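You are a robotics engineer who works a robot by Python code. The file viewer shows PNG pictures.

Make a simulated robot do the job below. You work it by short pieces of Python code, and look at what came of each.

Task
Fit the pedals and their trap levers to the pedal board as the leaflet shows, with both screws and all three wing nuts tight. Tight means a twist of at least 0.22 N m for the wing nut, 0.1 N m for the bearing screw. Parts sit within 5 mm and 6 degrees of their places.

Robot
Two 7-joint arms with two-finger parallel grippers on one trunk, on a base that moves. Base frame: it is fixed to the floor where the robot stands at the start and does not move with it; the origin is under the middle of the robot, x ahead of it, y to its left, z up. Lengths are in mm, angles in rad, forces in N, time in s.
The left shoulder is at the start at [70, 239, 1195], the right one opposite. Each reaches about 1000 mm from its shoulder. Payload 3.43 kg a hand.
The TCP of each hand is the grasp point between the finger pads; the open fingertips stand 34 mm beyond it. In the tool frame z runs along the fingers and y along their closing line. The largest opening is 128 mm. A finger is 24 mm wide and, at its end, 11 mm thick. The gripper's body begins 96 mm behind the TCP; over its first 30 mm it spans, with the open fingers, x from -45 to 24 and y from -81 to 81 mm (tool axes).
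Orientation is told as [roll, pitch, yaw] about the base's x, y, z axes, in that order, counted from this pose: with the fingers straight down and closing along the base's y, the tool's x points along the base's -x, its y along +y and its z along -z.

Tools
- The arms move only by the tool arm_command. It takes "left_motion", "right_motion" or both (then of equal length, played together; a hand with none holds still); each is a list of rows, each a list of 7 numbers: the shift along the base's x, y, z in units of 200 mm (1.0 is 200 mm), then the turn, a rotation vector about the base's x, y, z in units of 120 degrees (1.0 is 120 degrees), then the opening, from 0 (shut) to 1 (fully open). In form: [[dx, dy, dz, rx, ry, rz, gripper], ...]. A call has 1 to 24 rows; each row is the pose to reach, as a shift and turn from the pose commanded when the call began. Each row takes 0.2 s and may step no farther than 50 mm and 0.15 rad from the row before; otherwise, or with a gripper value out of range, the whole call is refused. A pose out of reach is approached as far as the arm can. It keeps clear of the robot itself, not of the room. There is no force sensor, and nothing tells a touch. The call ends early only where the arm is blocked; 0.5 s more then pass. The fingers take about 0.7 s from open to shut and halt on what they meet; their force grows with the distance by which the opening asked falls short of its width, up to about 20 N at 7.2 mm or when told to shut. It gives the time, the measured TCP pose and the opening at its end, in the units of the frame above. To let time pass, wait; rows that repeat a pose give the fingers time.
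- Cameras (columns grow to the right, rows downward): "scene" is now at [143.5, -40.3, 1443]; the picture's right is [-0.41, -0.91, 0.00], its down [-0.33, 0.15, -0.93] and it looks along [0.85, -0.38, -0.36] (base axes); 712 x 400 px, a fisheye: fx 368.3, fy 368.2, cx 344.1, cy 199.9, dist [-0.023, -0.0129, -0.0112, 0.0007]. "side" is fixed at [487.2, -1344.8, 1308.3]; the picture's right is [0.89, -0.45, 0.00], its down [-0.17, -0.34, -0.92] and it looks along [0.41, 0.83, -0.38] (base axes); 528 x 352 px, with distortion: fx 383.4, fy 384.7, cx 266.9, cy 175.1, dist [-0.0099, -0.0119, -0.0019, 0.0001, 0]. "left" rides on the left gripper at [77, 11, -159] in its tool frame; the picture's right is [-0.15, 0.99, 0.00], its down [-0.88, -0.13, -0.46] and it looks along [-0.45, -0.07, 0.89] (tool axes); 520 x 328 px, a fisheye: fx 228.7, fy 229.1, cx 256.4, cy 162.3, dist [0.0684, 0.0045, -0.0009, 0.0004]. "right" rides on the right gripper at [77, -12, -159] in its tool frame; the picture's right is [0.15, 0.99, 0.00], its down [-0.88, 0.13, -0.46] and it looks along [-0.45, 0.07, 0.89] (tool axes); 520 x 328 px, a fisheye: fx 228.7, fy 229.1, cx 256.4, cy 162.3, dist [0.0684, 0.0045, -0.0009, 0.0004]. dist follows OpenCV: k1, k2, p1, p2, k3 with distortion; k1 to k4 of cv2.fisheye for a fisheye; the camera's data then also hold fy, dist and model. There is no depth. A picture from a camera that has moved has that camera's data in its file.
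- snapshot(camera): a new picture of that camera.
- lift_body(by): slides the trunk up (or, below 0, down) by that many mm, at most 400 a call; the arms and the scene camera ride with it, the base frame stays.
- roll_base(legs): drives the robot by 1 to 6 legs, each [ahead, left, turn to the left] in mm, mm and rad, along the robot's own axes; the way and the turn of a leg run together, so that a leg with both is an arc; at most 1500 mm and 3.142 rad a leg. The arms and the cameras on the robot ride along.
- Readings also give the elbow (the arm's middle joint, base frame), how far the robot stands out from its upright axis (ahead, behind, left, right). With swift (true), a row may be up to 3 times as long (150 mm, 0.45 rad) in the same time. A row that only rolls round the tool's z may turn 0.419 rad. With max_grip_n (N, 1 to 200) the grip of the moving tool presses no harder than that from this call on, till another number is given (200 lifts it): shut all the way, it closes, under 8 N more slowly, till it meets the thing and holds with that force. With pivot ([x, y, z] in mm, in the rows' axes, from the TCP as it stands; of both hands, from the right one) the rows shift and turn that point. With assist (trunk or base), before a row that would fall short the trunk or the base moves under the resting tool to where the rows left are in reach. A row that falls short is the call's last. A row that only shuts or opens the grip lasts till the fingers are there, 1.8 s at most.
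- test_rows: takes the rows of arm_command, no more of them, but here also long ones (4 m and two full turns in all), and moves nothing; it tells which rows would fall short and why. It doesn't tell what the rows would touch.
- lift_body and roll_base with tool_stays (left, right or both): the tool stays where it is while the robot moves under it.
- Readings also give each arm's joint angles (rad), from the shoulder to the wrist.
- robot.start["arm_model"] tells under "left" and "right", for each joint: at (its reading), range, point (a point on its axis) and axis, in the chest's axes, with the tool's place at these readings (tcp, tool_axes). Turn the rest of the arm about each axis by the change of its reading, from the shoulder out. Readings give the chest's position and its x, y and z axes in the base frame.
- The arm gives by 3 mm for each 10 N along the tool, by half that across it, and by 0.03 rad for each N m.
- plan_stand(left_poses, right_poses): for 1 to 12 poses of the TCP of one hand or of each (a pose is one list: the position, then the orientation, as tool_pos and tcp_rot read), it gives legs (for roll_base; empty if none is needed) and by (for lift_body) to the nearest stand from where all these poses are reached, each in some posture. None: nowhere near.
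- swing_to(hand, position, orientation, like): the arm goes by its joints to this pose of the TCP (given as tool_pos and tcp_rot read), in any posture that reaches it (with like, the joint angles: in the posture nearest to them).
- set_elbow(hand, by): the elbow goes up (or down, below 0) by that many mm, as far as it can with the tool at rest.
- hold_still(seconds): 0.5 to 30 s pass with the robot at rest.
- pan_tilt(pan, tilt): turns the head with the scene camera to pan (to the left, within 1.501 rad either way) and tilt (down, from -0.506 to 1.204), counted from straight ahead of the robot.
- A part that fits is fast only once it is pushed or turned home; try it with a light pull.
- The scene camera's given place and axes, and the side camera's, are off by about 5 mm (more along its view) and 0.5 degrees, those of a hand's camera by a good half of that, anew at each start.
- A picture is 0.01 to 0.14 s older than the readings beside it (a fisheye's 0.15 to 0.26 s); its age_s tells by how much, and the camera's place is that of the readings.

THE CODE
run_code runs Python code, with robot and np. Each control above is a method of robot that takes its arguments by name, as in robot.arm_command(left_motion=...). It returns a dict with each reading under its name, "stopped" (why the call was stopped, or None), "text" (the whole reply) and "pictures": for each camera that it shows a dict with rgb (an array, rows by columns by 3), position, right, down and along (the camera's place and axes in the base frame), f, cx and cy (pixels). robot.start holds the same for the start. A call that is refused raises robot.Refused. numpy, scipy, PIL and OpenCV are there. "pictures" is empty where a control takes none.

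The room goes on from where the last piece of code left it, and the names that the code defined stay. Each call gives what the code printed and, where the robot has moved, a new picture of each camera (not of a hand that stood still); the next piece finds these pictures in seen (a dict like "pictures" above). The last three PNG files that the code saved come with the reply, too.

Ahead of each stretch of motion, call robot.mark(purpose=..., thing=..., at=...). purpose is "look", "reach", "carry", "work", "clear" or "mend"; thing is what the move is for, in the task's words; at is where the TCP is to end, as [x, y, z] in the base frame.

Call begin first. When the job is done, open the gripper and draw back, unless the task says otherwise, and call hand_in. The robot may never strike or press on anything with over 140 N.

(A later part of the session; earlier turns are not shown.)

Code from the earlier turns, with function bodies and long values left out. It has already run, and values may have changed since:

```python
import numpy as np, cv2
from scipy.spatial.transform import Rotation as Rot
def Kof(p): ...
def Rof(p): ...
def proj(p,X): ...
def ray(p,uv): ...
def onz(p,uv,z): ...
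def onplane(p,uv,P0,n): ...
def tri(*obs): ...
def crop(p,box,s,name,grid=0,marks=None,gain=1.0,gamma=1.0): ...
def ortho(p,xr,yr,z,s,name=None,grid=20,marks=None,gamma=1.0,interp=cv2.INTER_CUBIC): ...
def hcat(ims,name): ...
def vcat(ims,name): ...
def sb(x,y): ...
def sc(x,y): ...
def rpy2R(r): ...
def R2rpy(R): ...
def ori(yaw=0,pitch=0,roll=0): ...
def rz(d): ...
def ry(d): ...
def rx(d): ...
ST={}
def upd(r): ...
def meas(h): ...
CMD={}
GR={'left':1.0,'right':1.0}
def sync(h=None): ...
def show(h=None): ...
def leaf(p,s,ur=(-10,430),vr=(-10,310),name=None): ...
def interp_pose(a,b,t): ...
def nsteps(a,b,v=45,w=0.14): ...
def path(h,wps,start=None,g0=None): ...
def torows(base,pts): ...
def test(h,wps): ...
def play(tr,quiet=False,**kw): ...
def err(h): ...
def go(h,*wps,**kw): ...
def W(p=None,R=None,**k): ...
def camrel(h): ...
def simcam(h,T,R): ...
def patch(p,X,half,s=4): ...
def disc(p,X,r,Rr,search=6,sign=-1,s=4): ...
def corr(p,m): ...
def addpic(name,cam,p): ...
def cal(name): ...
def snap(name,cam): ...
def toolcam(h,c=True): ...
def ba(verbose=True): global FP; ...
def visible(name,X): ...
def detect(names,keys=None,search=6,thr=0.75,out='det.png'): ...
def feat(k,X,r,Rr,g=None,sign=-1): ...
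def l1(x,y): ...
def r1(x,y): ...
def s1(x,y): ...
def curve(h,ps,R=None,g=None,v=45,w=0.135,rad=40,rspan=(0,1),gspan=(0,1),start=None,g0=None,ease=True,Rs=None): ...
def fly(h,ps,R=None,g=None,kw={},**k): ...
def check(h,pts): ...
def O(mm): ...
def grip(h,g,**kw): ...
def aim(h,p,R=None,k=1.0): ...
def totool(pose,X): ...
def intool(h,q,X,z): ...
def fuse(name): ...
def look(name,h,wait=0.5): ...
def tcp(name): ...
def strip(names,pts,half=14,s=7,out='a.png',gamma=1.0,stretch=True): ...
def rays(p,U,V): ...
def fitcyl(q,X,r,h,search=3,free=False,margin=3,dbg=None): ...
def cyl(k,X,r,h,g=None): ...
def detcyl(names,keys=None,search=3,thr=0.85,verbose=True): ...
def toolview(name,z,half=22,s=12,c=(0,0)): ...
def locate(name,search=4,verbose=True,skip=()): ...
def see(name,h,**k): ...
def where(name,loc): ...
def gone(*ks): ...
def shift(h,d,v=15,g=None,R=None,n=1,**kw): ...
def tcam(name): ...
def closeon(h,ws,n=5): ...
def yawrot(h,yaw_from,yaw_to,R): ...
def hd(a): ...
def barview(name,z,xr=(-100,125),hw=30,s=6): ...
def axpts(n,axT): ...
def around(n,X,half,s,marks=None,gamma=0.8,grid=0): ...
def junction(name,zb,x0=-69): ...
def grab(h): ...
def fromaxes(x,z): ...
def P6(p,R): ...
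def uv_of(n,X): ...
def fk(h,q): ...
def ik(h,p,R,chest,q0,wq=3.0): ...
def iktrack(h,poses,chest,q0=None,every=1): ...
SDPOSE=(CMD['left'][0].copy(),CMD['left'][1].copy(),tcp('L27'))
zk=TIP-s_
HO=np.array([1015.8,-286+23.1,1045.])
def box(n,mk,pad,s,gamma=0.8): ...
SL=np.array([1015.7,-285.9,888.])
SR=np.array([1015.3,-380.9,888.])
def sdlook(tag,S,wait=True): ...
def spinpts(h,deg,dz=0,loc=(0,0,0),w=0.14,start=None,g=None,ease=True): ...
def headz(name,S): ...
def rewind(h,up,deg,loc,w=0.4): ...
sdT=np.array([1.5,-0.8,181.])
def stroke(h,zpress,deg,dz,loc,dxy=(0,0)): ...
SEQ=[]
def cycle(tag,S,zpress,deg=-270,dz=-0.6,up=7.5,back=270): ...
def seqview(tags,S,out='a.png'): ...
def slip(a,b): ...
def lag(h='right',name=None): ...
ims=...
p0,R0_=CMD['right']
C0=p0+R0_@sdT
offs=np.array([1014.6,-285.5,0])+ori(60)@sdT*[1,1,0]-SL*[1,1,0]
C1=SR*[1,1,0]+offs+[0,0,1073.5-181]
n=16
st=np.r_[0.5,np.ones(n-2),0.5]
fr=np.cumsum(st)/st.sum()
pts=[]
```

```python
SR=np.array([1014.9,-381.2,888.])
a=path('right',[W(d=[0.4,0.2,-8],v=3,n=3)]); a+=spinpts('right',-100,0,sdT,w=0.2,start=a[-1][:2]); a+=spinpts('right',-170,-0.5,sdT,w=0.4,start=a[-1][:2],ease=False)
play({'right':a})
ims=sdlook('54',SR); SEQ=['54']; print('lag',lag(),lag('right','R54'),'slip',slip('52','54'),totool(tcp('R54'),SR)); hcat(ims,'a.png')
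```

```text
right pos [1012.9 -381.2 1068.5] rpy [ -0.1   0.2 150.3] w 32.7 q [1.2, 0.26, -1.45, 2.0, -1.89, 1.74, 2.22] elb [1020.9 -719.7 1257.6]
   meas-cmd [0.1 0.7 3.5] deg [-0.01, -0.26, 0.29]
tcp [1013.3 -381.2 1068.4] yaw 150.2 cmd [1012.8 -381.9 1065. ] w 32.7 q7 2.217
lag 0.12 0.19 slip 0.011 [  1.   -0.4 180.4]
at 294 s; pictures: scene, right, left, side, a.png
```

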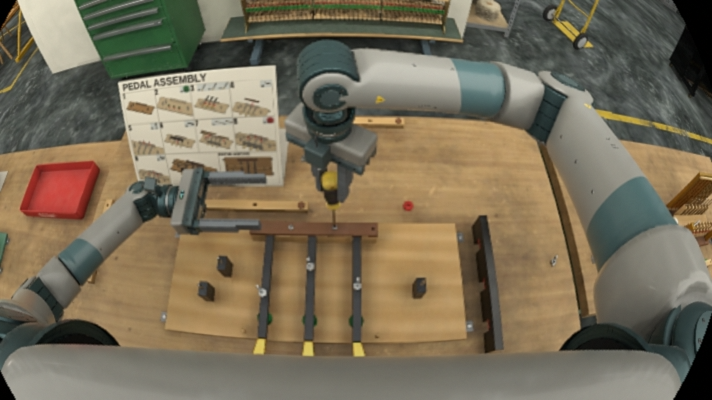

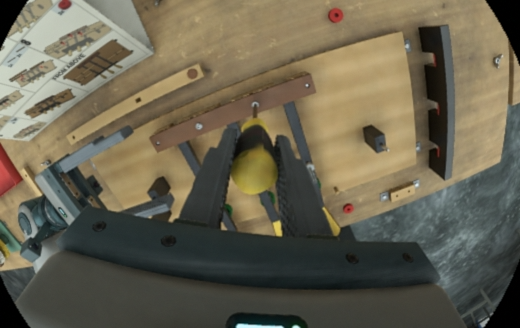

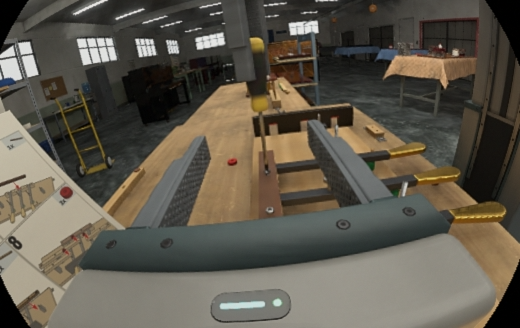

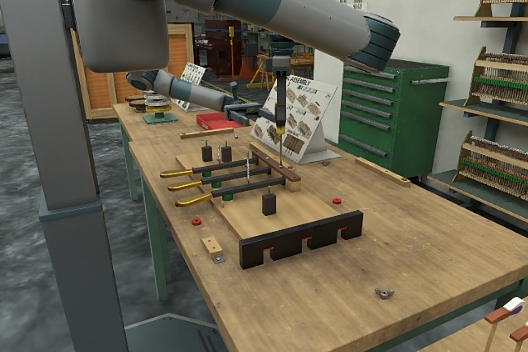

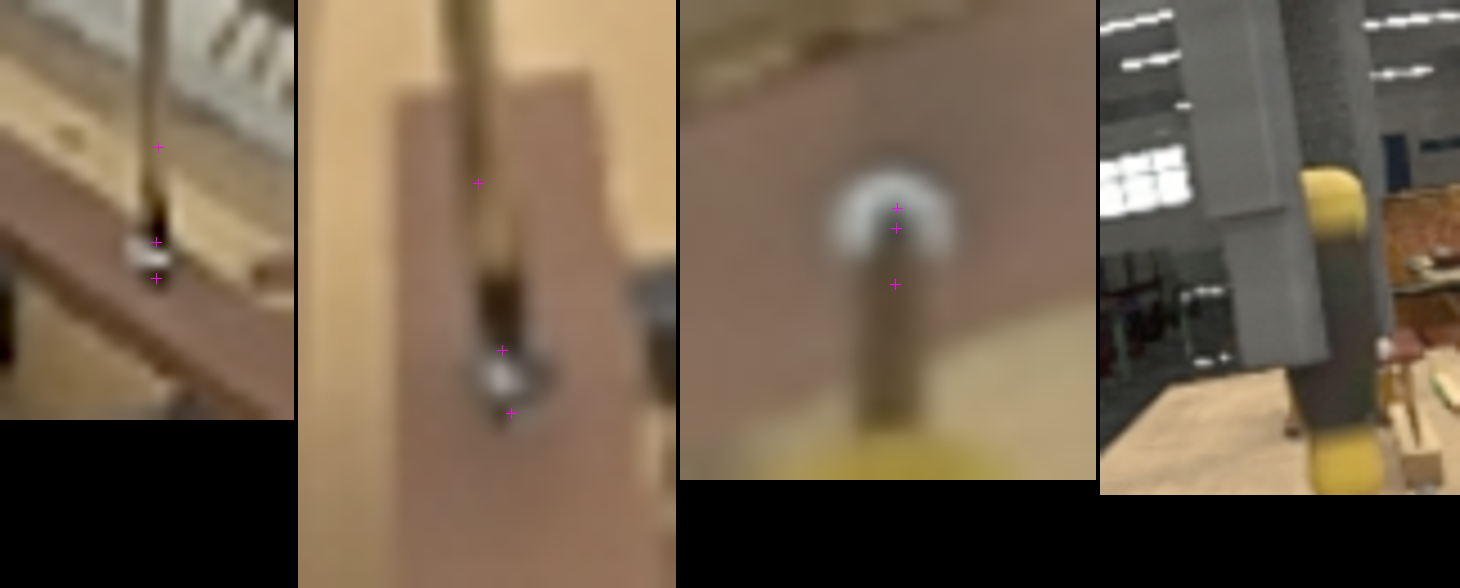

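```python
z=tcp('R54')[0][2]
for tag in('55','56','57','58'):
    cycle(tag,SR,z-3.2); z=(tcp('R'+tag)[0][2]*2+ST['right_tool_pos'][2])/3
    L_=(lag()+lag('right','R'+tag))/2; print('   lag',L_,'slip',slip('54',tag),'q6',ST['right_joint angles'][5])
    if L_>0.5: break
seqview(SEQ[-5:],SR)
```

```text
tcp [1013.6 -381.1 1067.8] yaw 150.2 cmd [1012.8 -381.9 1064.6] w 32.7 q7 2.222
   in tool [  1.4  -0.2 179.8] read z 1067.4 (np.float64(269.48), np.float64(208.85)) (np.float64(267.56), np.float64(171.55))
   lag 0.17 slip 0.001 q6 1.707
tcp [1012.9 -381.2 1067.1] yaw 150.1 cmd [1012.8 -381.9 1063.9] w 32.7 q7 2.224
   in tool [  1.2  -0.4 179.1] read z 1067.1 (np.float64(269.53), np.float64(208.97)) (np.float64(267.05), np.float64(171.71))
   lag 0.12 slip 0.001 q6 1.726
tcp [1013.7 -381.7 1066.1] yaw 150.1 cmd [1012.8 -381.9 1063.3] w 32.7 q7 2.218
   in tool [  1.1  -0.2 178.1] read z 1066.6 (np.float64(269.51), np.float64(208.92)) (np.float64(267.12), np.float64(172.02))
   lag 0.1 slip 0.002 q6 1.738
tcp [1013.4 -380.5 1065.6] yaw 150.3 cmd [1012.8 -381.9 1062.5] w 32.7 q7 2.231
   in tool [  1.3   0.  177.6] read z 1066.2 (np.float64(269.61), np.float64(208.83)) (np.float64(267.18), np.float64(172.38))
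   lag 0.25 slip 0.002 q6 1.71
at 325 s; pictures: scene, right, side, a.png
```

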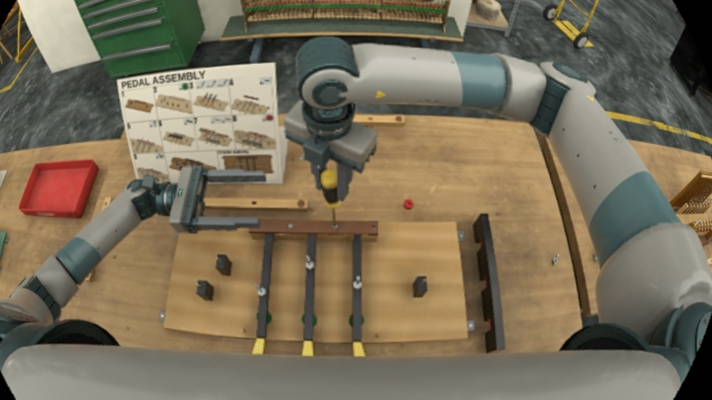

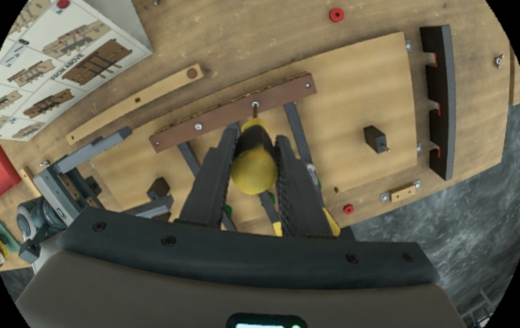

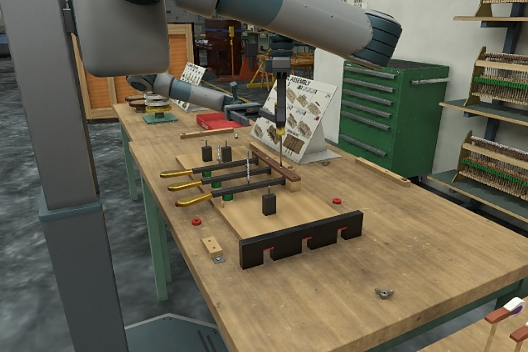

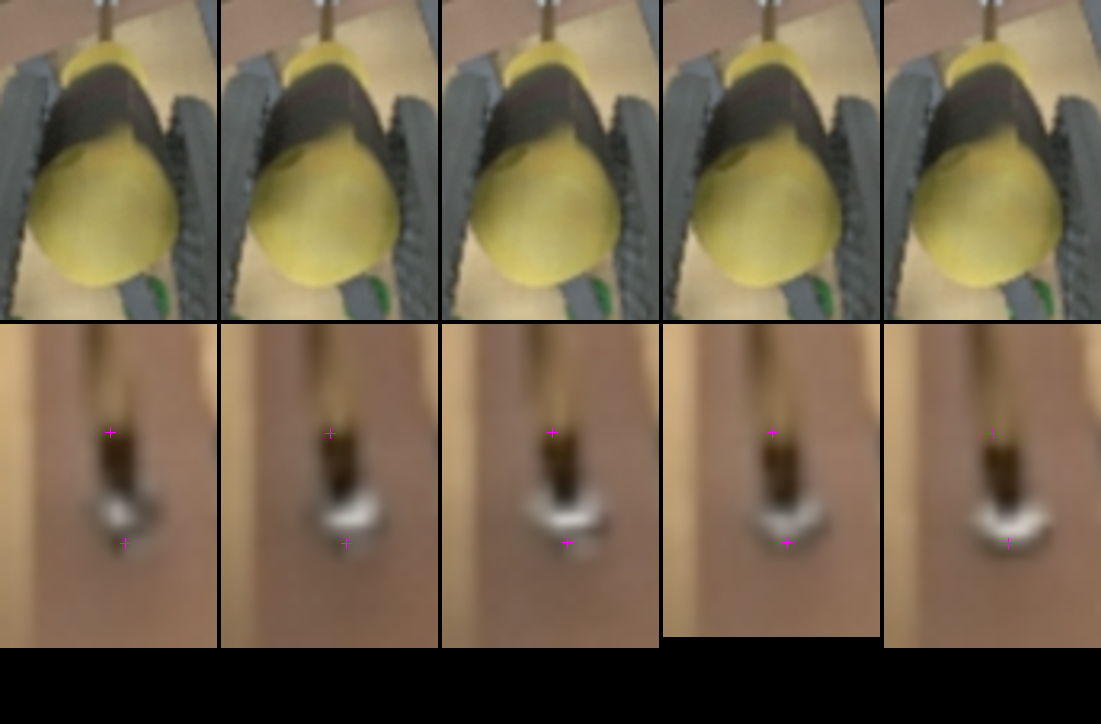

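```python
for tag in('59','60'):
    cycle(tag,SR,z-3.2); z=(tcp('R'+tag)[0][2]*2+ST['right_tool_pos'][2])/3
    L_=(lag()+lag('right','R'+tag))/2; print('   lag',L_,'slip',slip('54',tag),'q6',ST['right_joint angles'][5],z)
    if L_>0.5: break
seqview(SEQ[-5:],SR)
```

```text
tcp [1013.  -381.1 1064.6] yaw 150.1 cmd [1012.8 -381.9 1062. ] w 32.7 q7 2.225
   in tool [  1.4   0.1 176.6] read z 1065.5 (np.float64(269.64), np.float64(209.05)) (np.float64(267.52), np.float64(172.77))
   lag 0.11 slip 0.002 q6 1.74 1064.9242268925605
tcp [1012.9 -380.8 1064. ] yaw 150.8 cmd [1012.8 -381.9 1061.1] w 32.7 q7 2.224
   in tool [  1.5  -0.1 176. ] read z 1063.3 (np.float64(269.69), np.float64(208.83)) (np.float64(266.95), np.float64(172.74))
   lag 0.74 slip 0.002 q6 1.707 1063.7525481752898
at 341 s; pictures: scene, side, a.png
```

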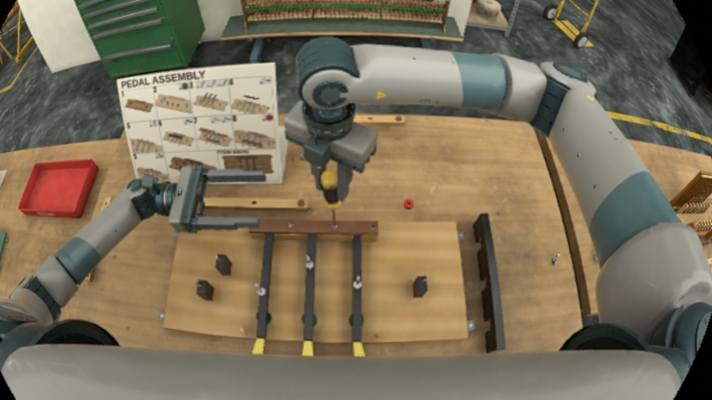

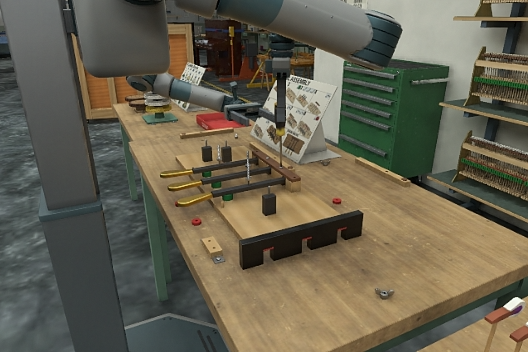

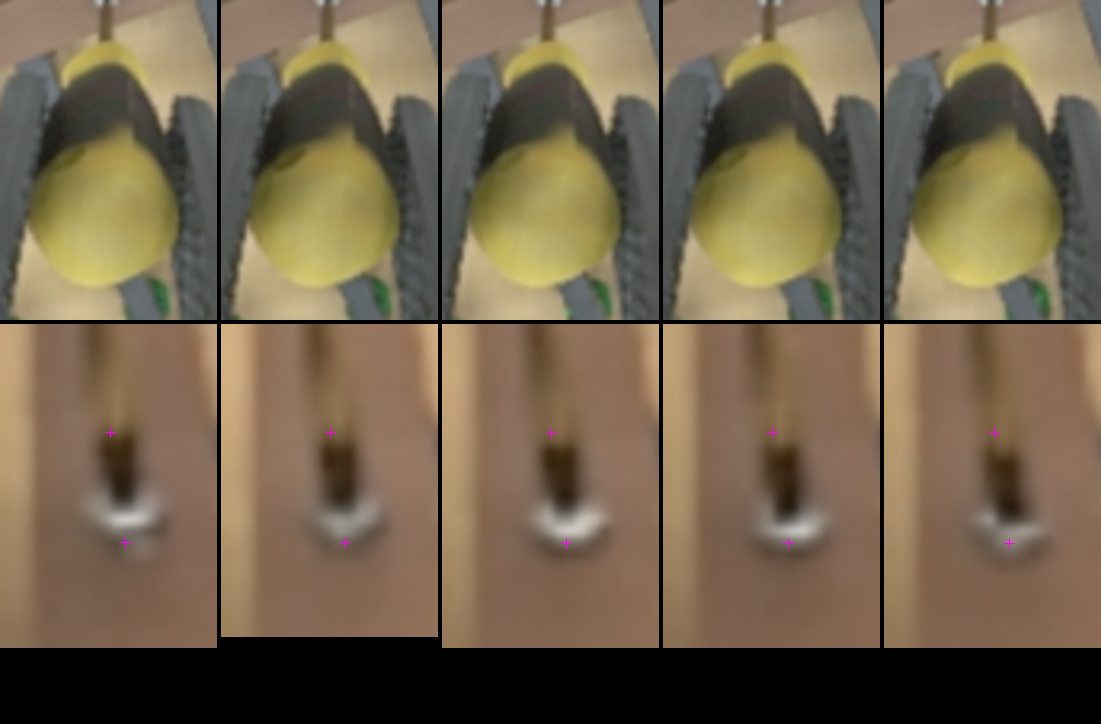

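```python
play({'right':spinpts('right',-25,0,sdT,w=0.09)},quiet=True)
ims=sdlook('61',SR); print('  lag',lag(),lag('right','R61'),'slip',slip('54','61'),'z',ST['right_tool_pos'][2]); hcat(ims,'a.png')
```

```text
tcp [1012.7 -380.8 1064.5] yaw 125.6 cmd [1013.  -381.2 1061.1] w 32.7 q7 2.646
  lag 0.59 0.57 slip 0.005 z 1064.7
at 343 s; pictures: scene, right, side, a.png
```

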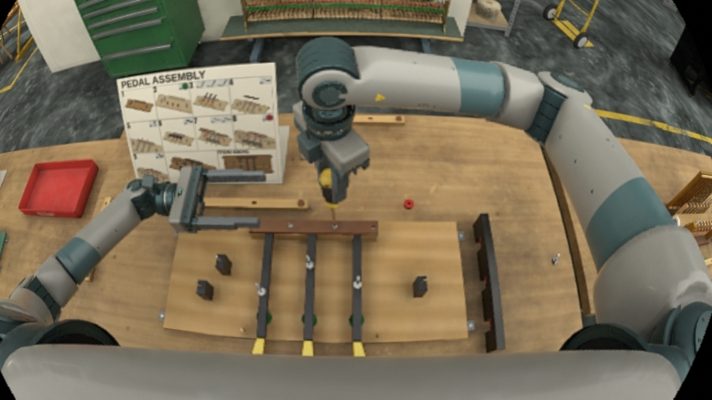

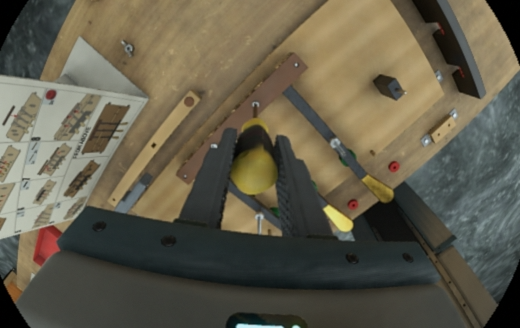

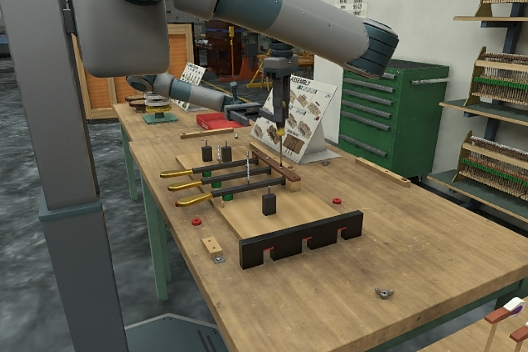

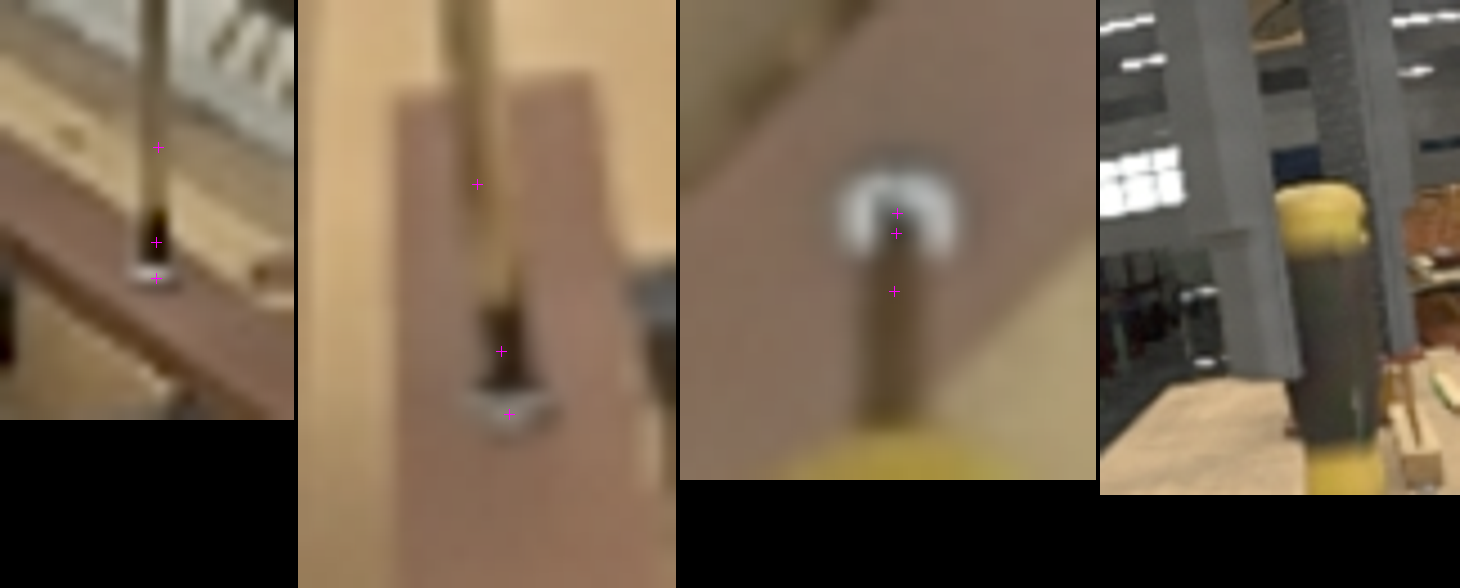

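```python
robot.mark(purpose='carry',thing='screwdriver',at=[1015.2,-286.8,1104])
go('right',W(d=[0,0,22],v=11),quiet=True); print('lag free',lag())
p0,R0_=CMD['right']; p1=np.array([1015.2,-286.8,1104.]); n=16; st=np.r_[0.5,np.ones(n-2),0.5]; fr=np.cumsum(st)/st.sum()
tot=(60-np.degrees(R2rpy(R0_))[2])%360; print(tot)
pr=[(p0+(p1-p0)*f,rz(tot*f)@R0_,GR['right']) for f in fr]
pl=path('left',[W([1015.8,-205,1045],g=O(56),n=16)])
play({'right':pr+[pr[-1]],'left':pl},swift=True)
fly('left',[HO],g=O(50),v=25)
look('L62','left'); snap('D62','side'); look('R62','right',0); locate('R62')
hcat([ortho(tcam(n),(-100,100),(-35,35),zk,4,None,grid=10,gamma=0.65) for n in('L29','L62')]+[box('D62',[where('R62',[0,0,-23]),where('R62',sdT)],20,8)],'a.png')
```

```text
lag free -0.1
295.0
right pos [1015.8 -286.9 1103.8] rpy [-0.1  0.  60. ] w 32.7 q [1.51, 0.04, -1.66, 1.82, -1.66, 1.49, -2.4] elb [1054.8 -621.4 1370.5]
   meas-cmd [ 0.6 -0.1 -0.2] deg [-0.06, -0.1, 0.05]
left pos [1017.4 -204.4 1044.2] rpy [ 129.3   89.8 -140.7] w 56.3 q [0.26, 0.92, -0.68, 1.7, 2.57, -1.07, 1.34] elb [ 716.7  168.6 1137.1]
   meas-cmd [ 1.6  0.6 -0.8] deg [-0.14, 0.17, 0.02]
left pos [1015.7 -262.4 1044. ] rpy [-139.3   89.8  -49. ] w 49.4 q [0.28, 0.84, -0.73, 1.77, 2.48, -0.95, 1.4] elb [ 730.8  144.9 1115.3]
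   meas-cmd [-0.1  0.5 -1. ] deg [-0.16, -0.14, 0.24]
R62 marks {'knot': 0.2, 'tL1': 0.2, 'tL2': 0.3}
   tcp [1016.2 -286.  1103.3] rpy [-0.16, -0.04, 59.92] cmd [1015.2 -286.8 1104. ]
at 350 s; pictures: scene, right, left, side, a.png
```

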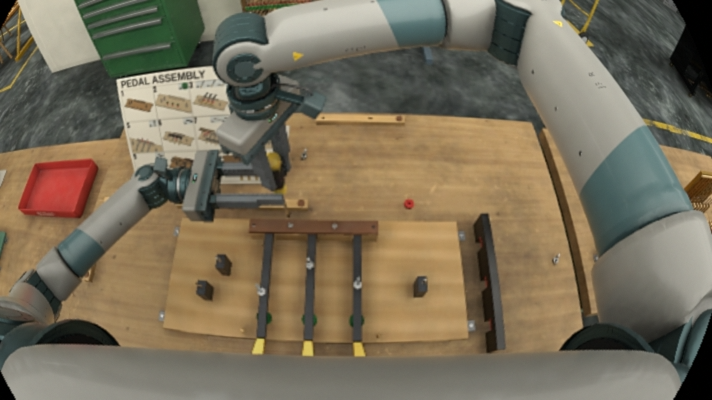

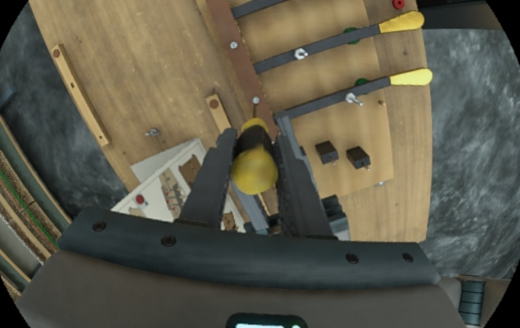

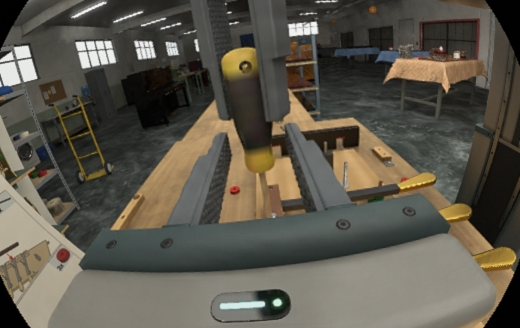

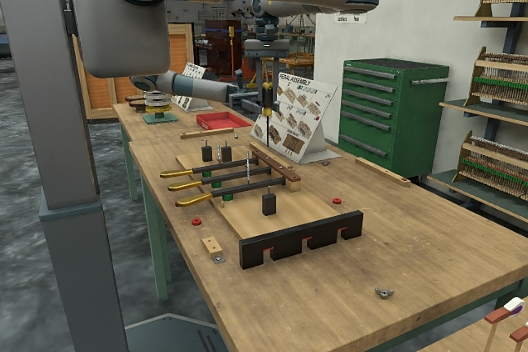

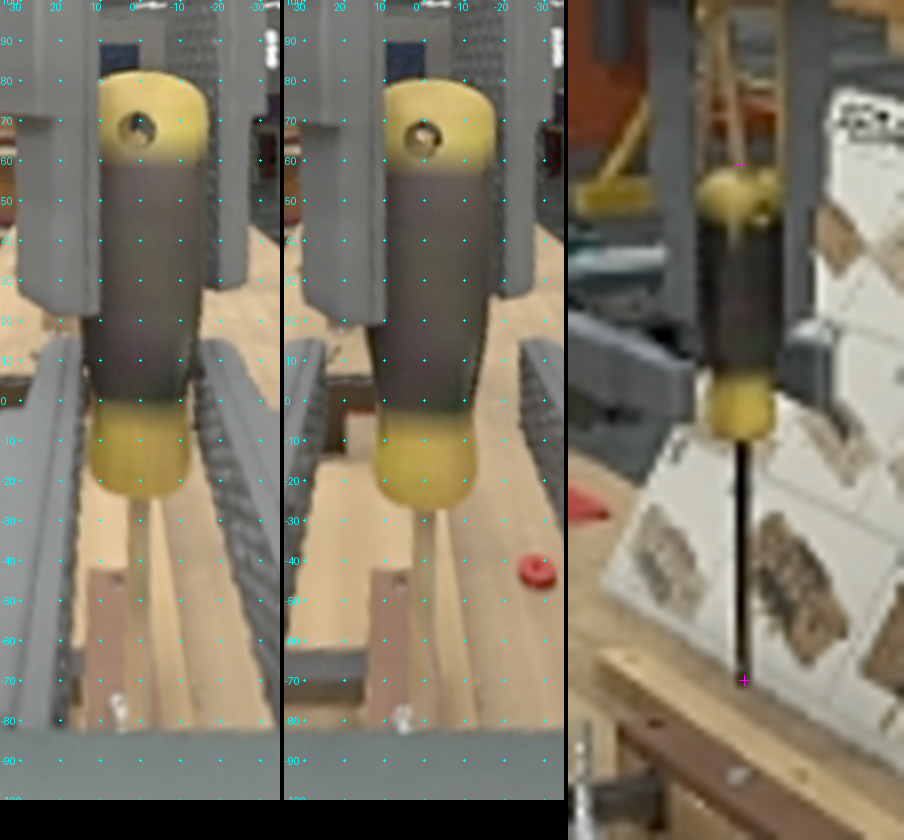

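```python
p,R=CMD['left']; p=p+[0.4,0,-2]
play({'left':[(p,R,O(w)) for w in(42,36,31,27,23,19,17,17)]},max_grip_n=200)
assert 26<ST['left_grip_width']<29.5
robot.mark(purpose='clear',thing='screwdriver',at=[1010,-700,1130])
p,R=CMD['right']; play({'right':[(p,R,O(w)) for w in(36,50,56,56)]},quiet=True)
fly('right',[[p[0],p[1],1195],[1010,-480,1185],[1010,-700,1130]],ori(0),O(50),rad=35,rspan=(0.15,1))
robot.mark(purpose='carry',thing='screwdriver',at=list(SDPOSE[0]))
t=SDPOSE[0]
pts=curve('left',[[1080,-350,1045],[t[0]-5,t[1]+10,975],t+[0,0,12]],SDPOSE[1],rad=70,rspan=(0.03,0.85))
if check('left',pts):
    play({'left':pts}); see('L63','left'); snap('D63','side')
    hcat([ortho(tcam(n),(-100,100),(-35,35),zk,4,None,grid=10,gamma=0.65) for n in('L27','L63')]+[box('D63',[where('L63',[82,0,zk]),where('L63',[-122,0,zk])],20,8)],'a.png')
```

```text
left pos [1018.  -262.7 1043.2] rpy [ 159.9   89.7 -109.8] w 27.7 q [0.28, 0.84, -0.73, 1.76, 2.49, -0.96, 1.39] elb [ 730.8  144.4 1114.1]
   meas-cmd [1.8 0.2 0.2] deg [-0.31, 0.11, 0.25]
right pos [1010.2 -699.7 1130.7] rpy [0.1 0.1 0. ] w 50.7 q [1.54, 1.08, -1.63, 2.28, -1.64, 1.51, -1.94] elb [  852.4 -1000.5  1390. ]
   meas-cmd [0.2 0.3 0.7] deg [0.11, 0.06, -0.0]
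15 rows: every row is in reach
left pos [1191.9 -498.7  868. ] rpy [-0.1  3.6 73.2] w 27.4 q [1.15, -0.06, -1.68, 0.93, 1.31, -1.21, 2.33] elb [1009.  -217.2 1223.3]
   meas-cmd [ 1.  -1.1 -1.3] deg [0.17, -0.11, -0.17]
L63 marks {'r3': 0.1}
   tcp [1192.1 -497.7  868.1] rpy [-0.04, 3.6, 73.21] cmd [1190.9 -497.6  869.3]
at 362 s; pictures: scene, right, left, side, a.png
```

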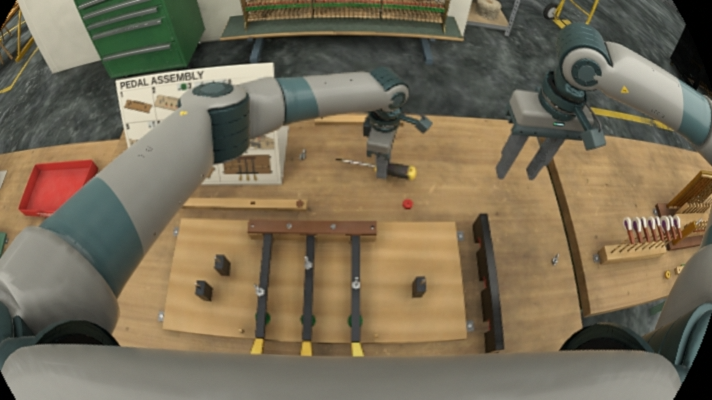

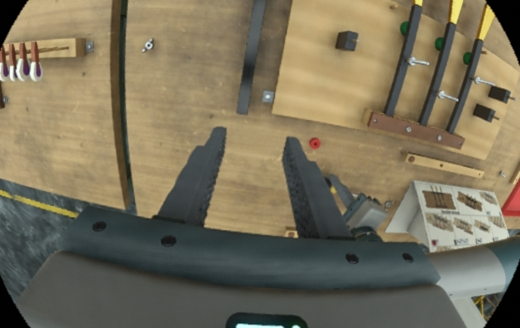

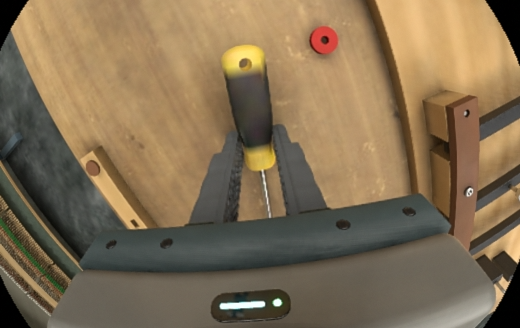

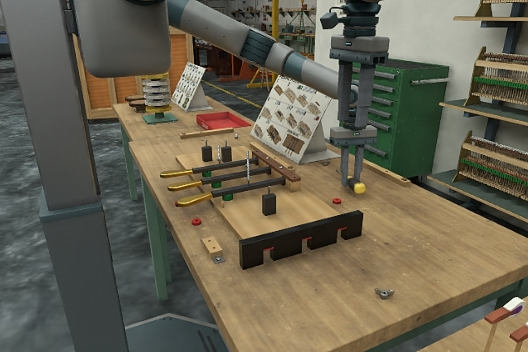

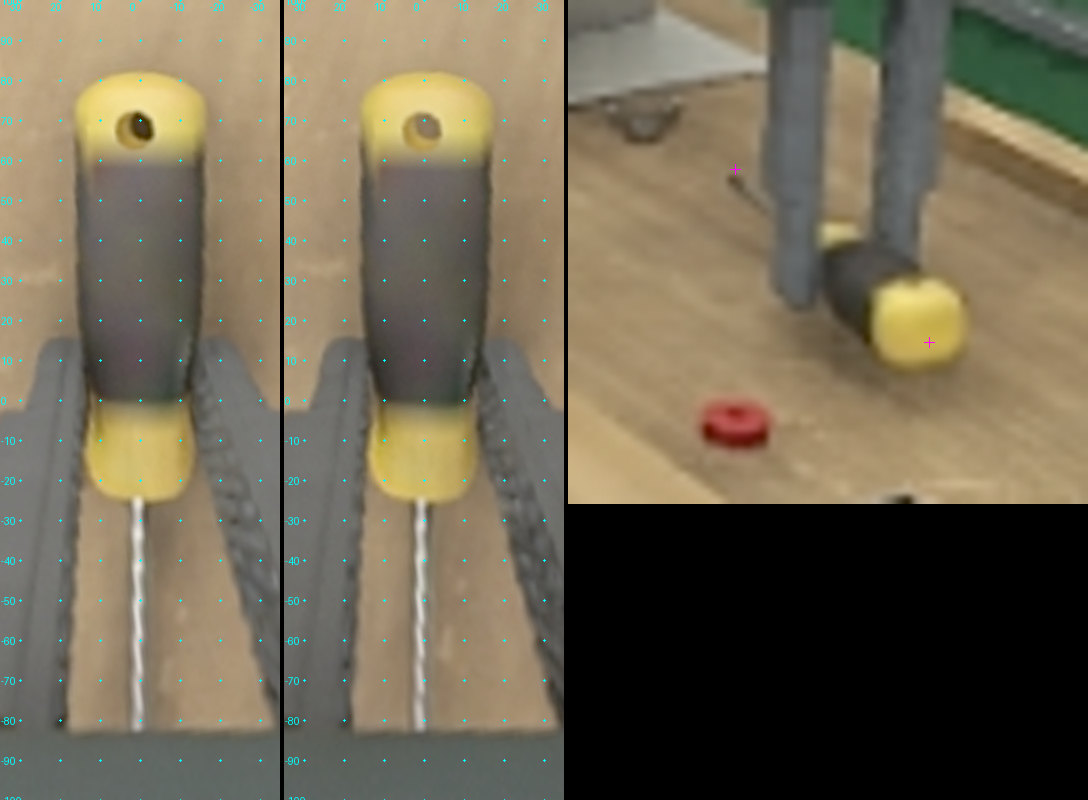

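```python
go('left',W(d=[0,0,-12.3],v=4),quiet=True)
robot.mark(purpose='clear',thing='screwdriver',at=[1060,-60,1040])
p,R=CMD['left']; play({'left':[(p,R,O(w)) for w in(24,30,36,50,50)]},quiet=True)
fly('left',[[p[0],p[1],1010],[1060,-60,1040]],ori(0),O(50),rad=70,rspan=(0.2,1))
addpic('S12','scene',robot.snapshot(camera='scene')['pictures']['scene']); locate('S12'); snap('R63','right'); locate('R63')
hcat([ortho(cal(n),(1140,1240),(-600,-370),836,3,None,grid=20,gamma=0.7) for n in('S5','S12')],'a.png')
def top(n): return ortho(cal(n),(720,1050),(-770,-680),893,3.2,None,grid=10,gamma=0.5)
hcat([top(n) for n in('R1','R63','S12','S6','R61')],'b.png')
```

```text
left pos [1061.6  -60.6 1038.8] rpy [-0.2  0.1 -0.1] w 49.6 q [1.44, 1.06, -1.76, 2.04, 1.38, -1.33, 1.01] elb [ 855.7  198.8 1362.3]
   meas-cmd [ 1.6 -0.6 -1.2] deg [-0.17, 0.06, -0.06]
S12 marks {'r3': 0.1, 'la_mid': 0.1, 'la_end': 0.2, 'lb_mid': 0.1, 'dL': 0.2, 'dR': 0.5}
R63 marks {'r3': 0.4}
   tcp [1011.7 -700.2 1129.1] rpy [-0.03, 0.03, -0.02] cmd [1010. -700. 1130.]
at 369 s; pictures: scene, left, side, a.png, b.png
```

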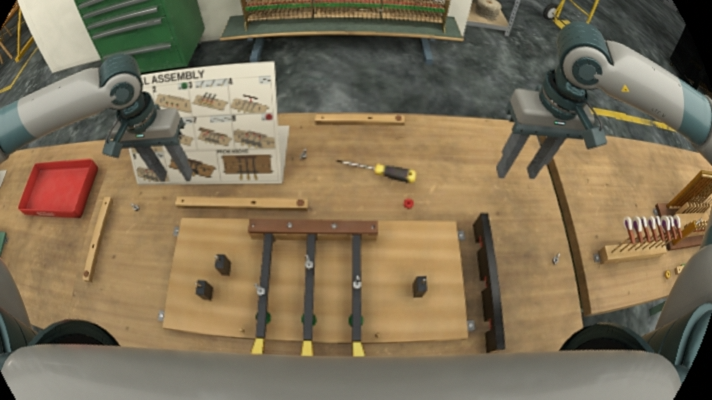

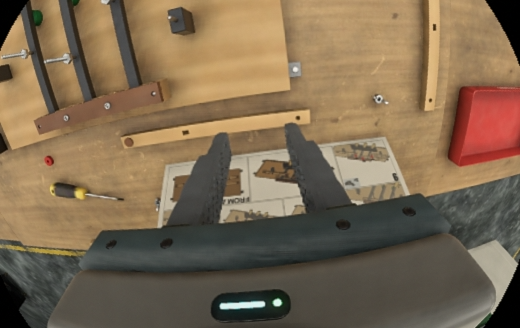

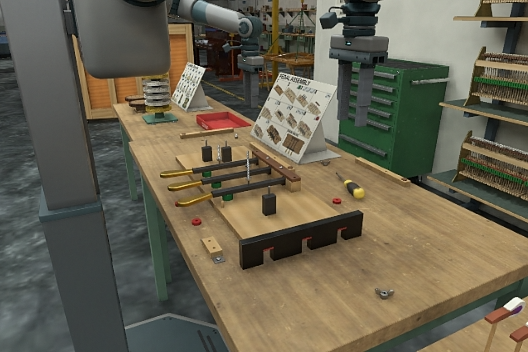

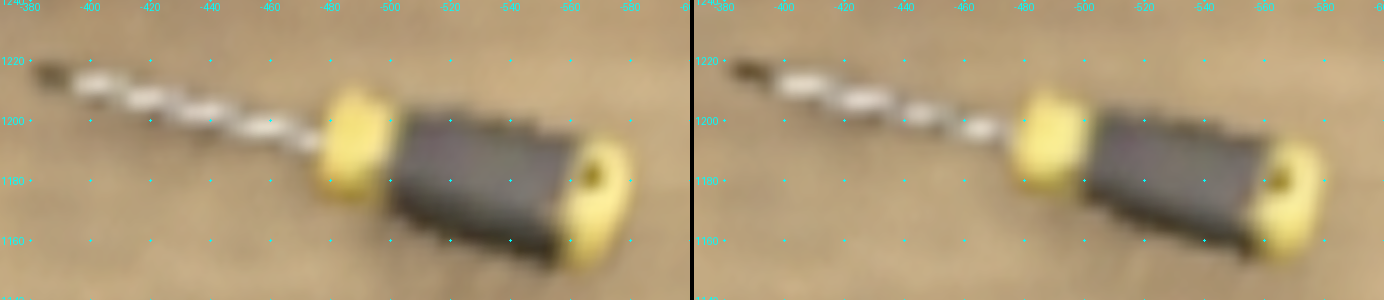

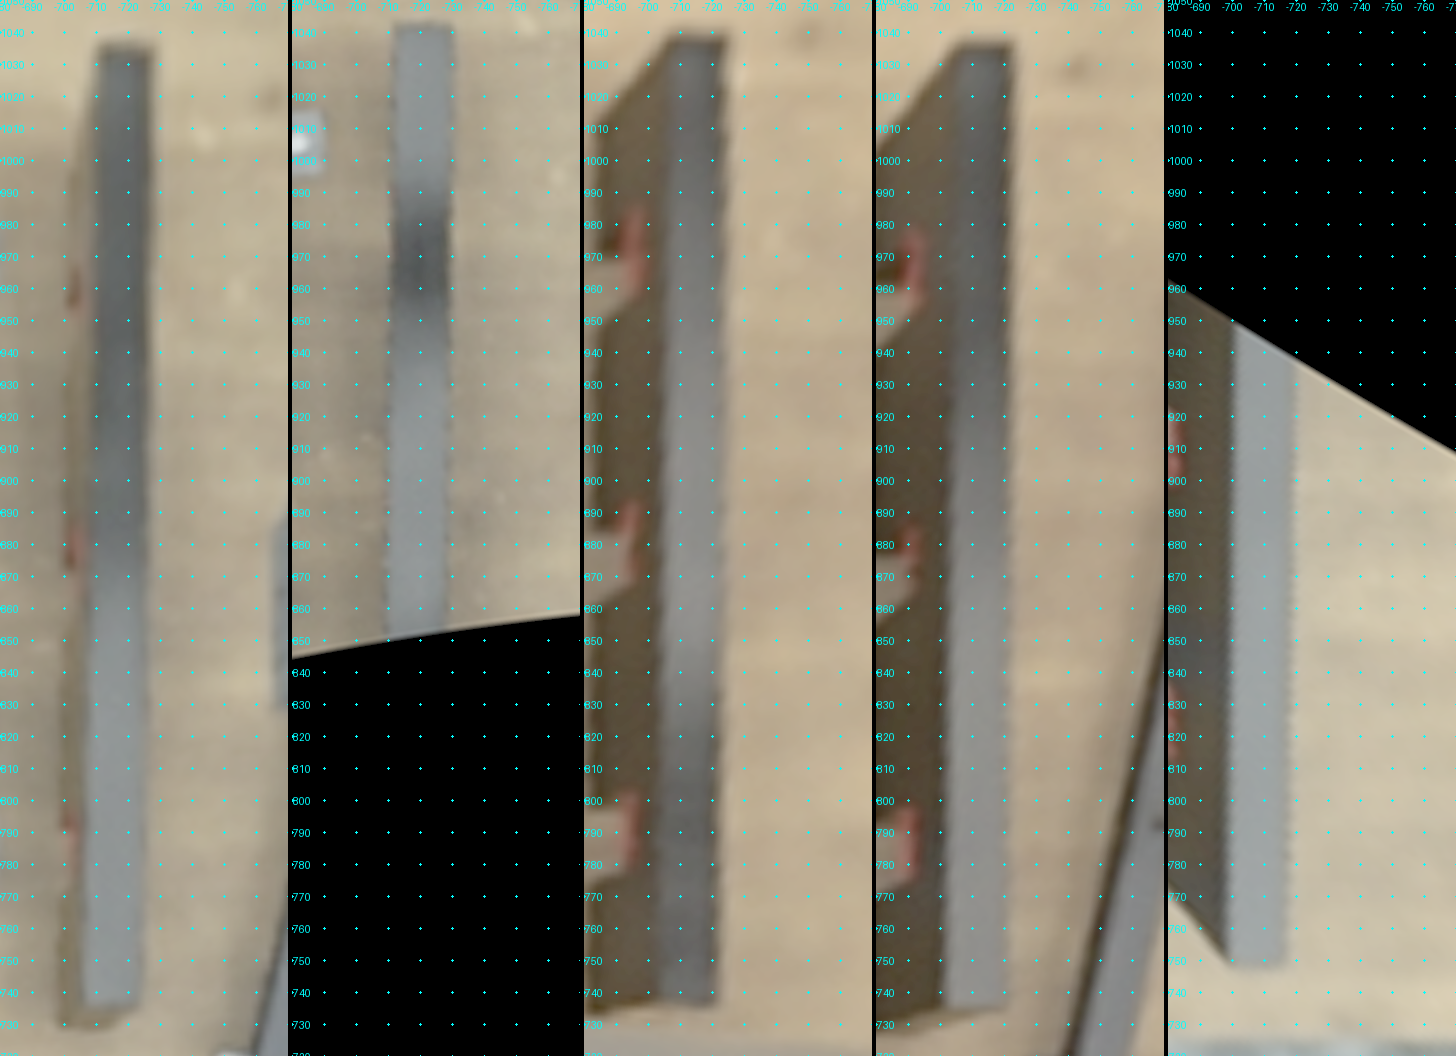

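```python
def top(n,z=881): return ortho(cal(n),(720,1060),(-750,-690),z,3.2,None,grid=10,gamma=0.5)
hcat([top(n) for n in('R1','R63','S12','R58','R2','R29','R21','R17','R16')],'b.png')
mk=[[x,y,z] for x,y in((735,-716),(1048,-721)) for z in(819.5,881)]
box('D0',mk,12,10).save('a.png')
```

```text
at 369 s; pictures: b.png, a.png
```

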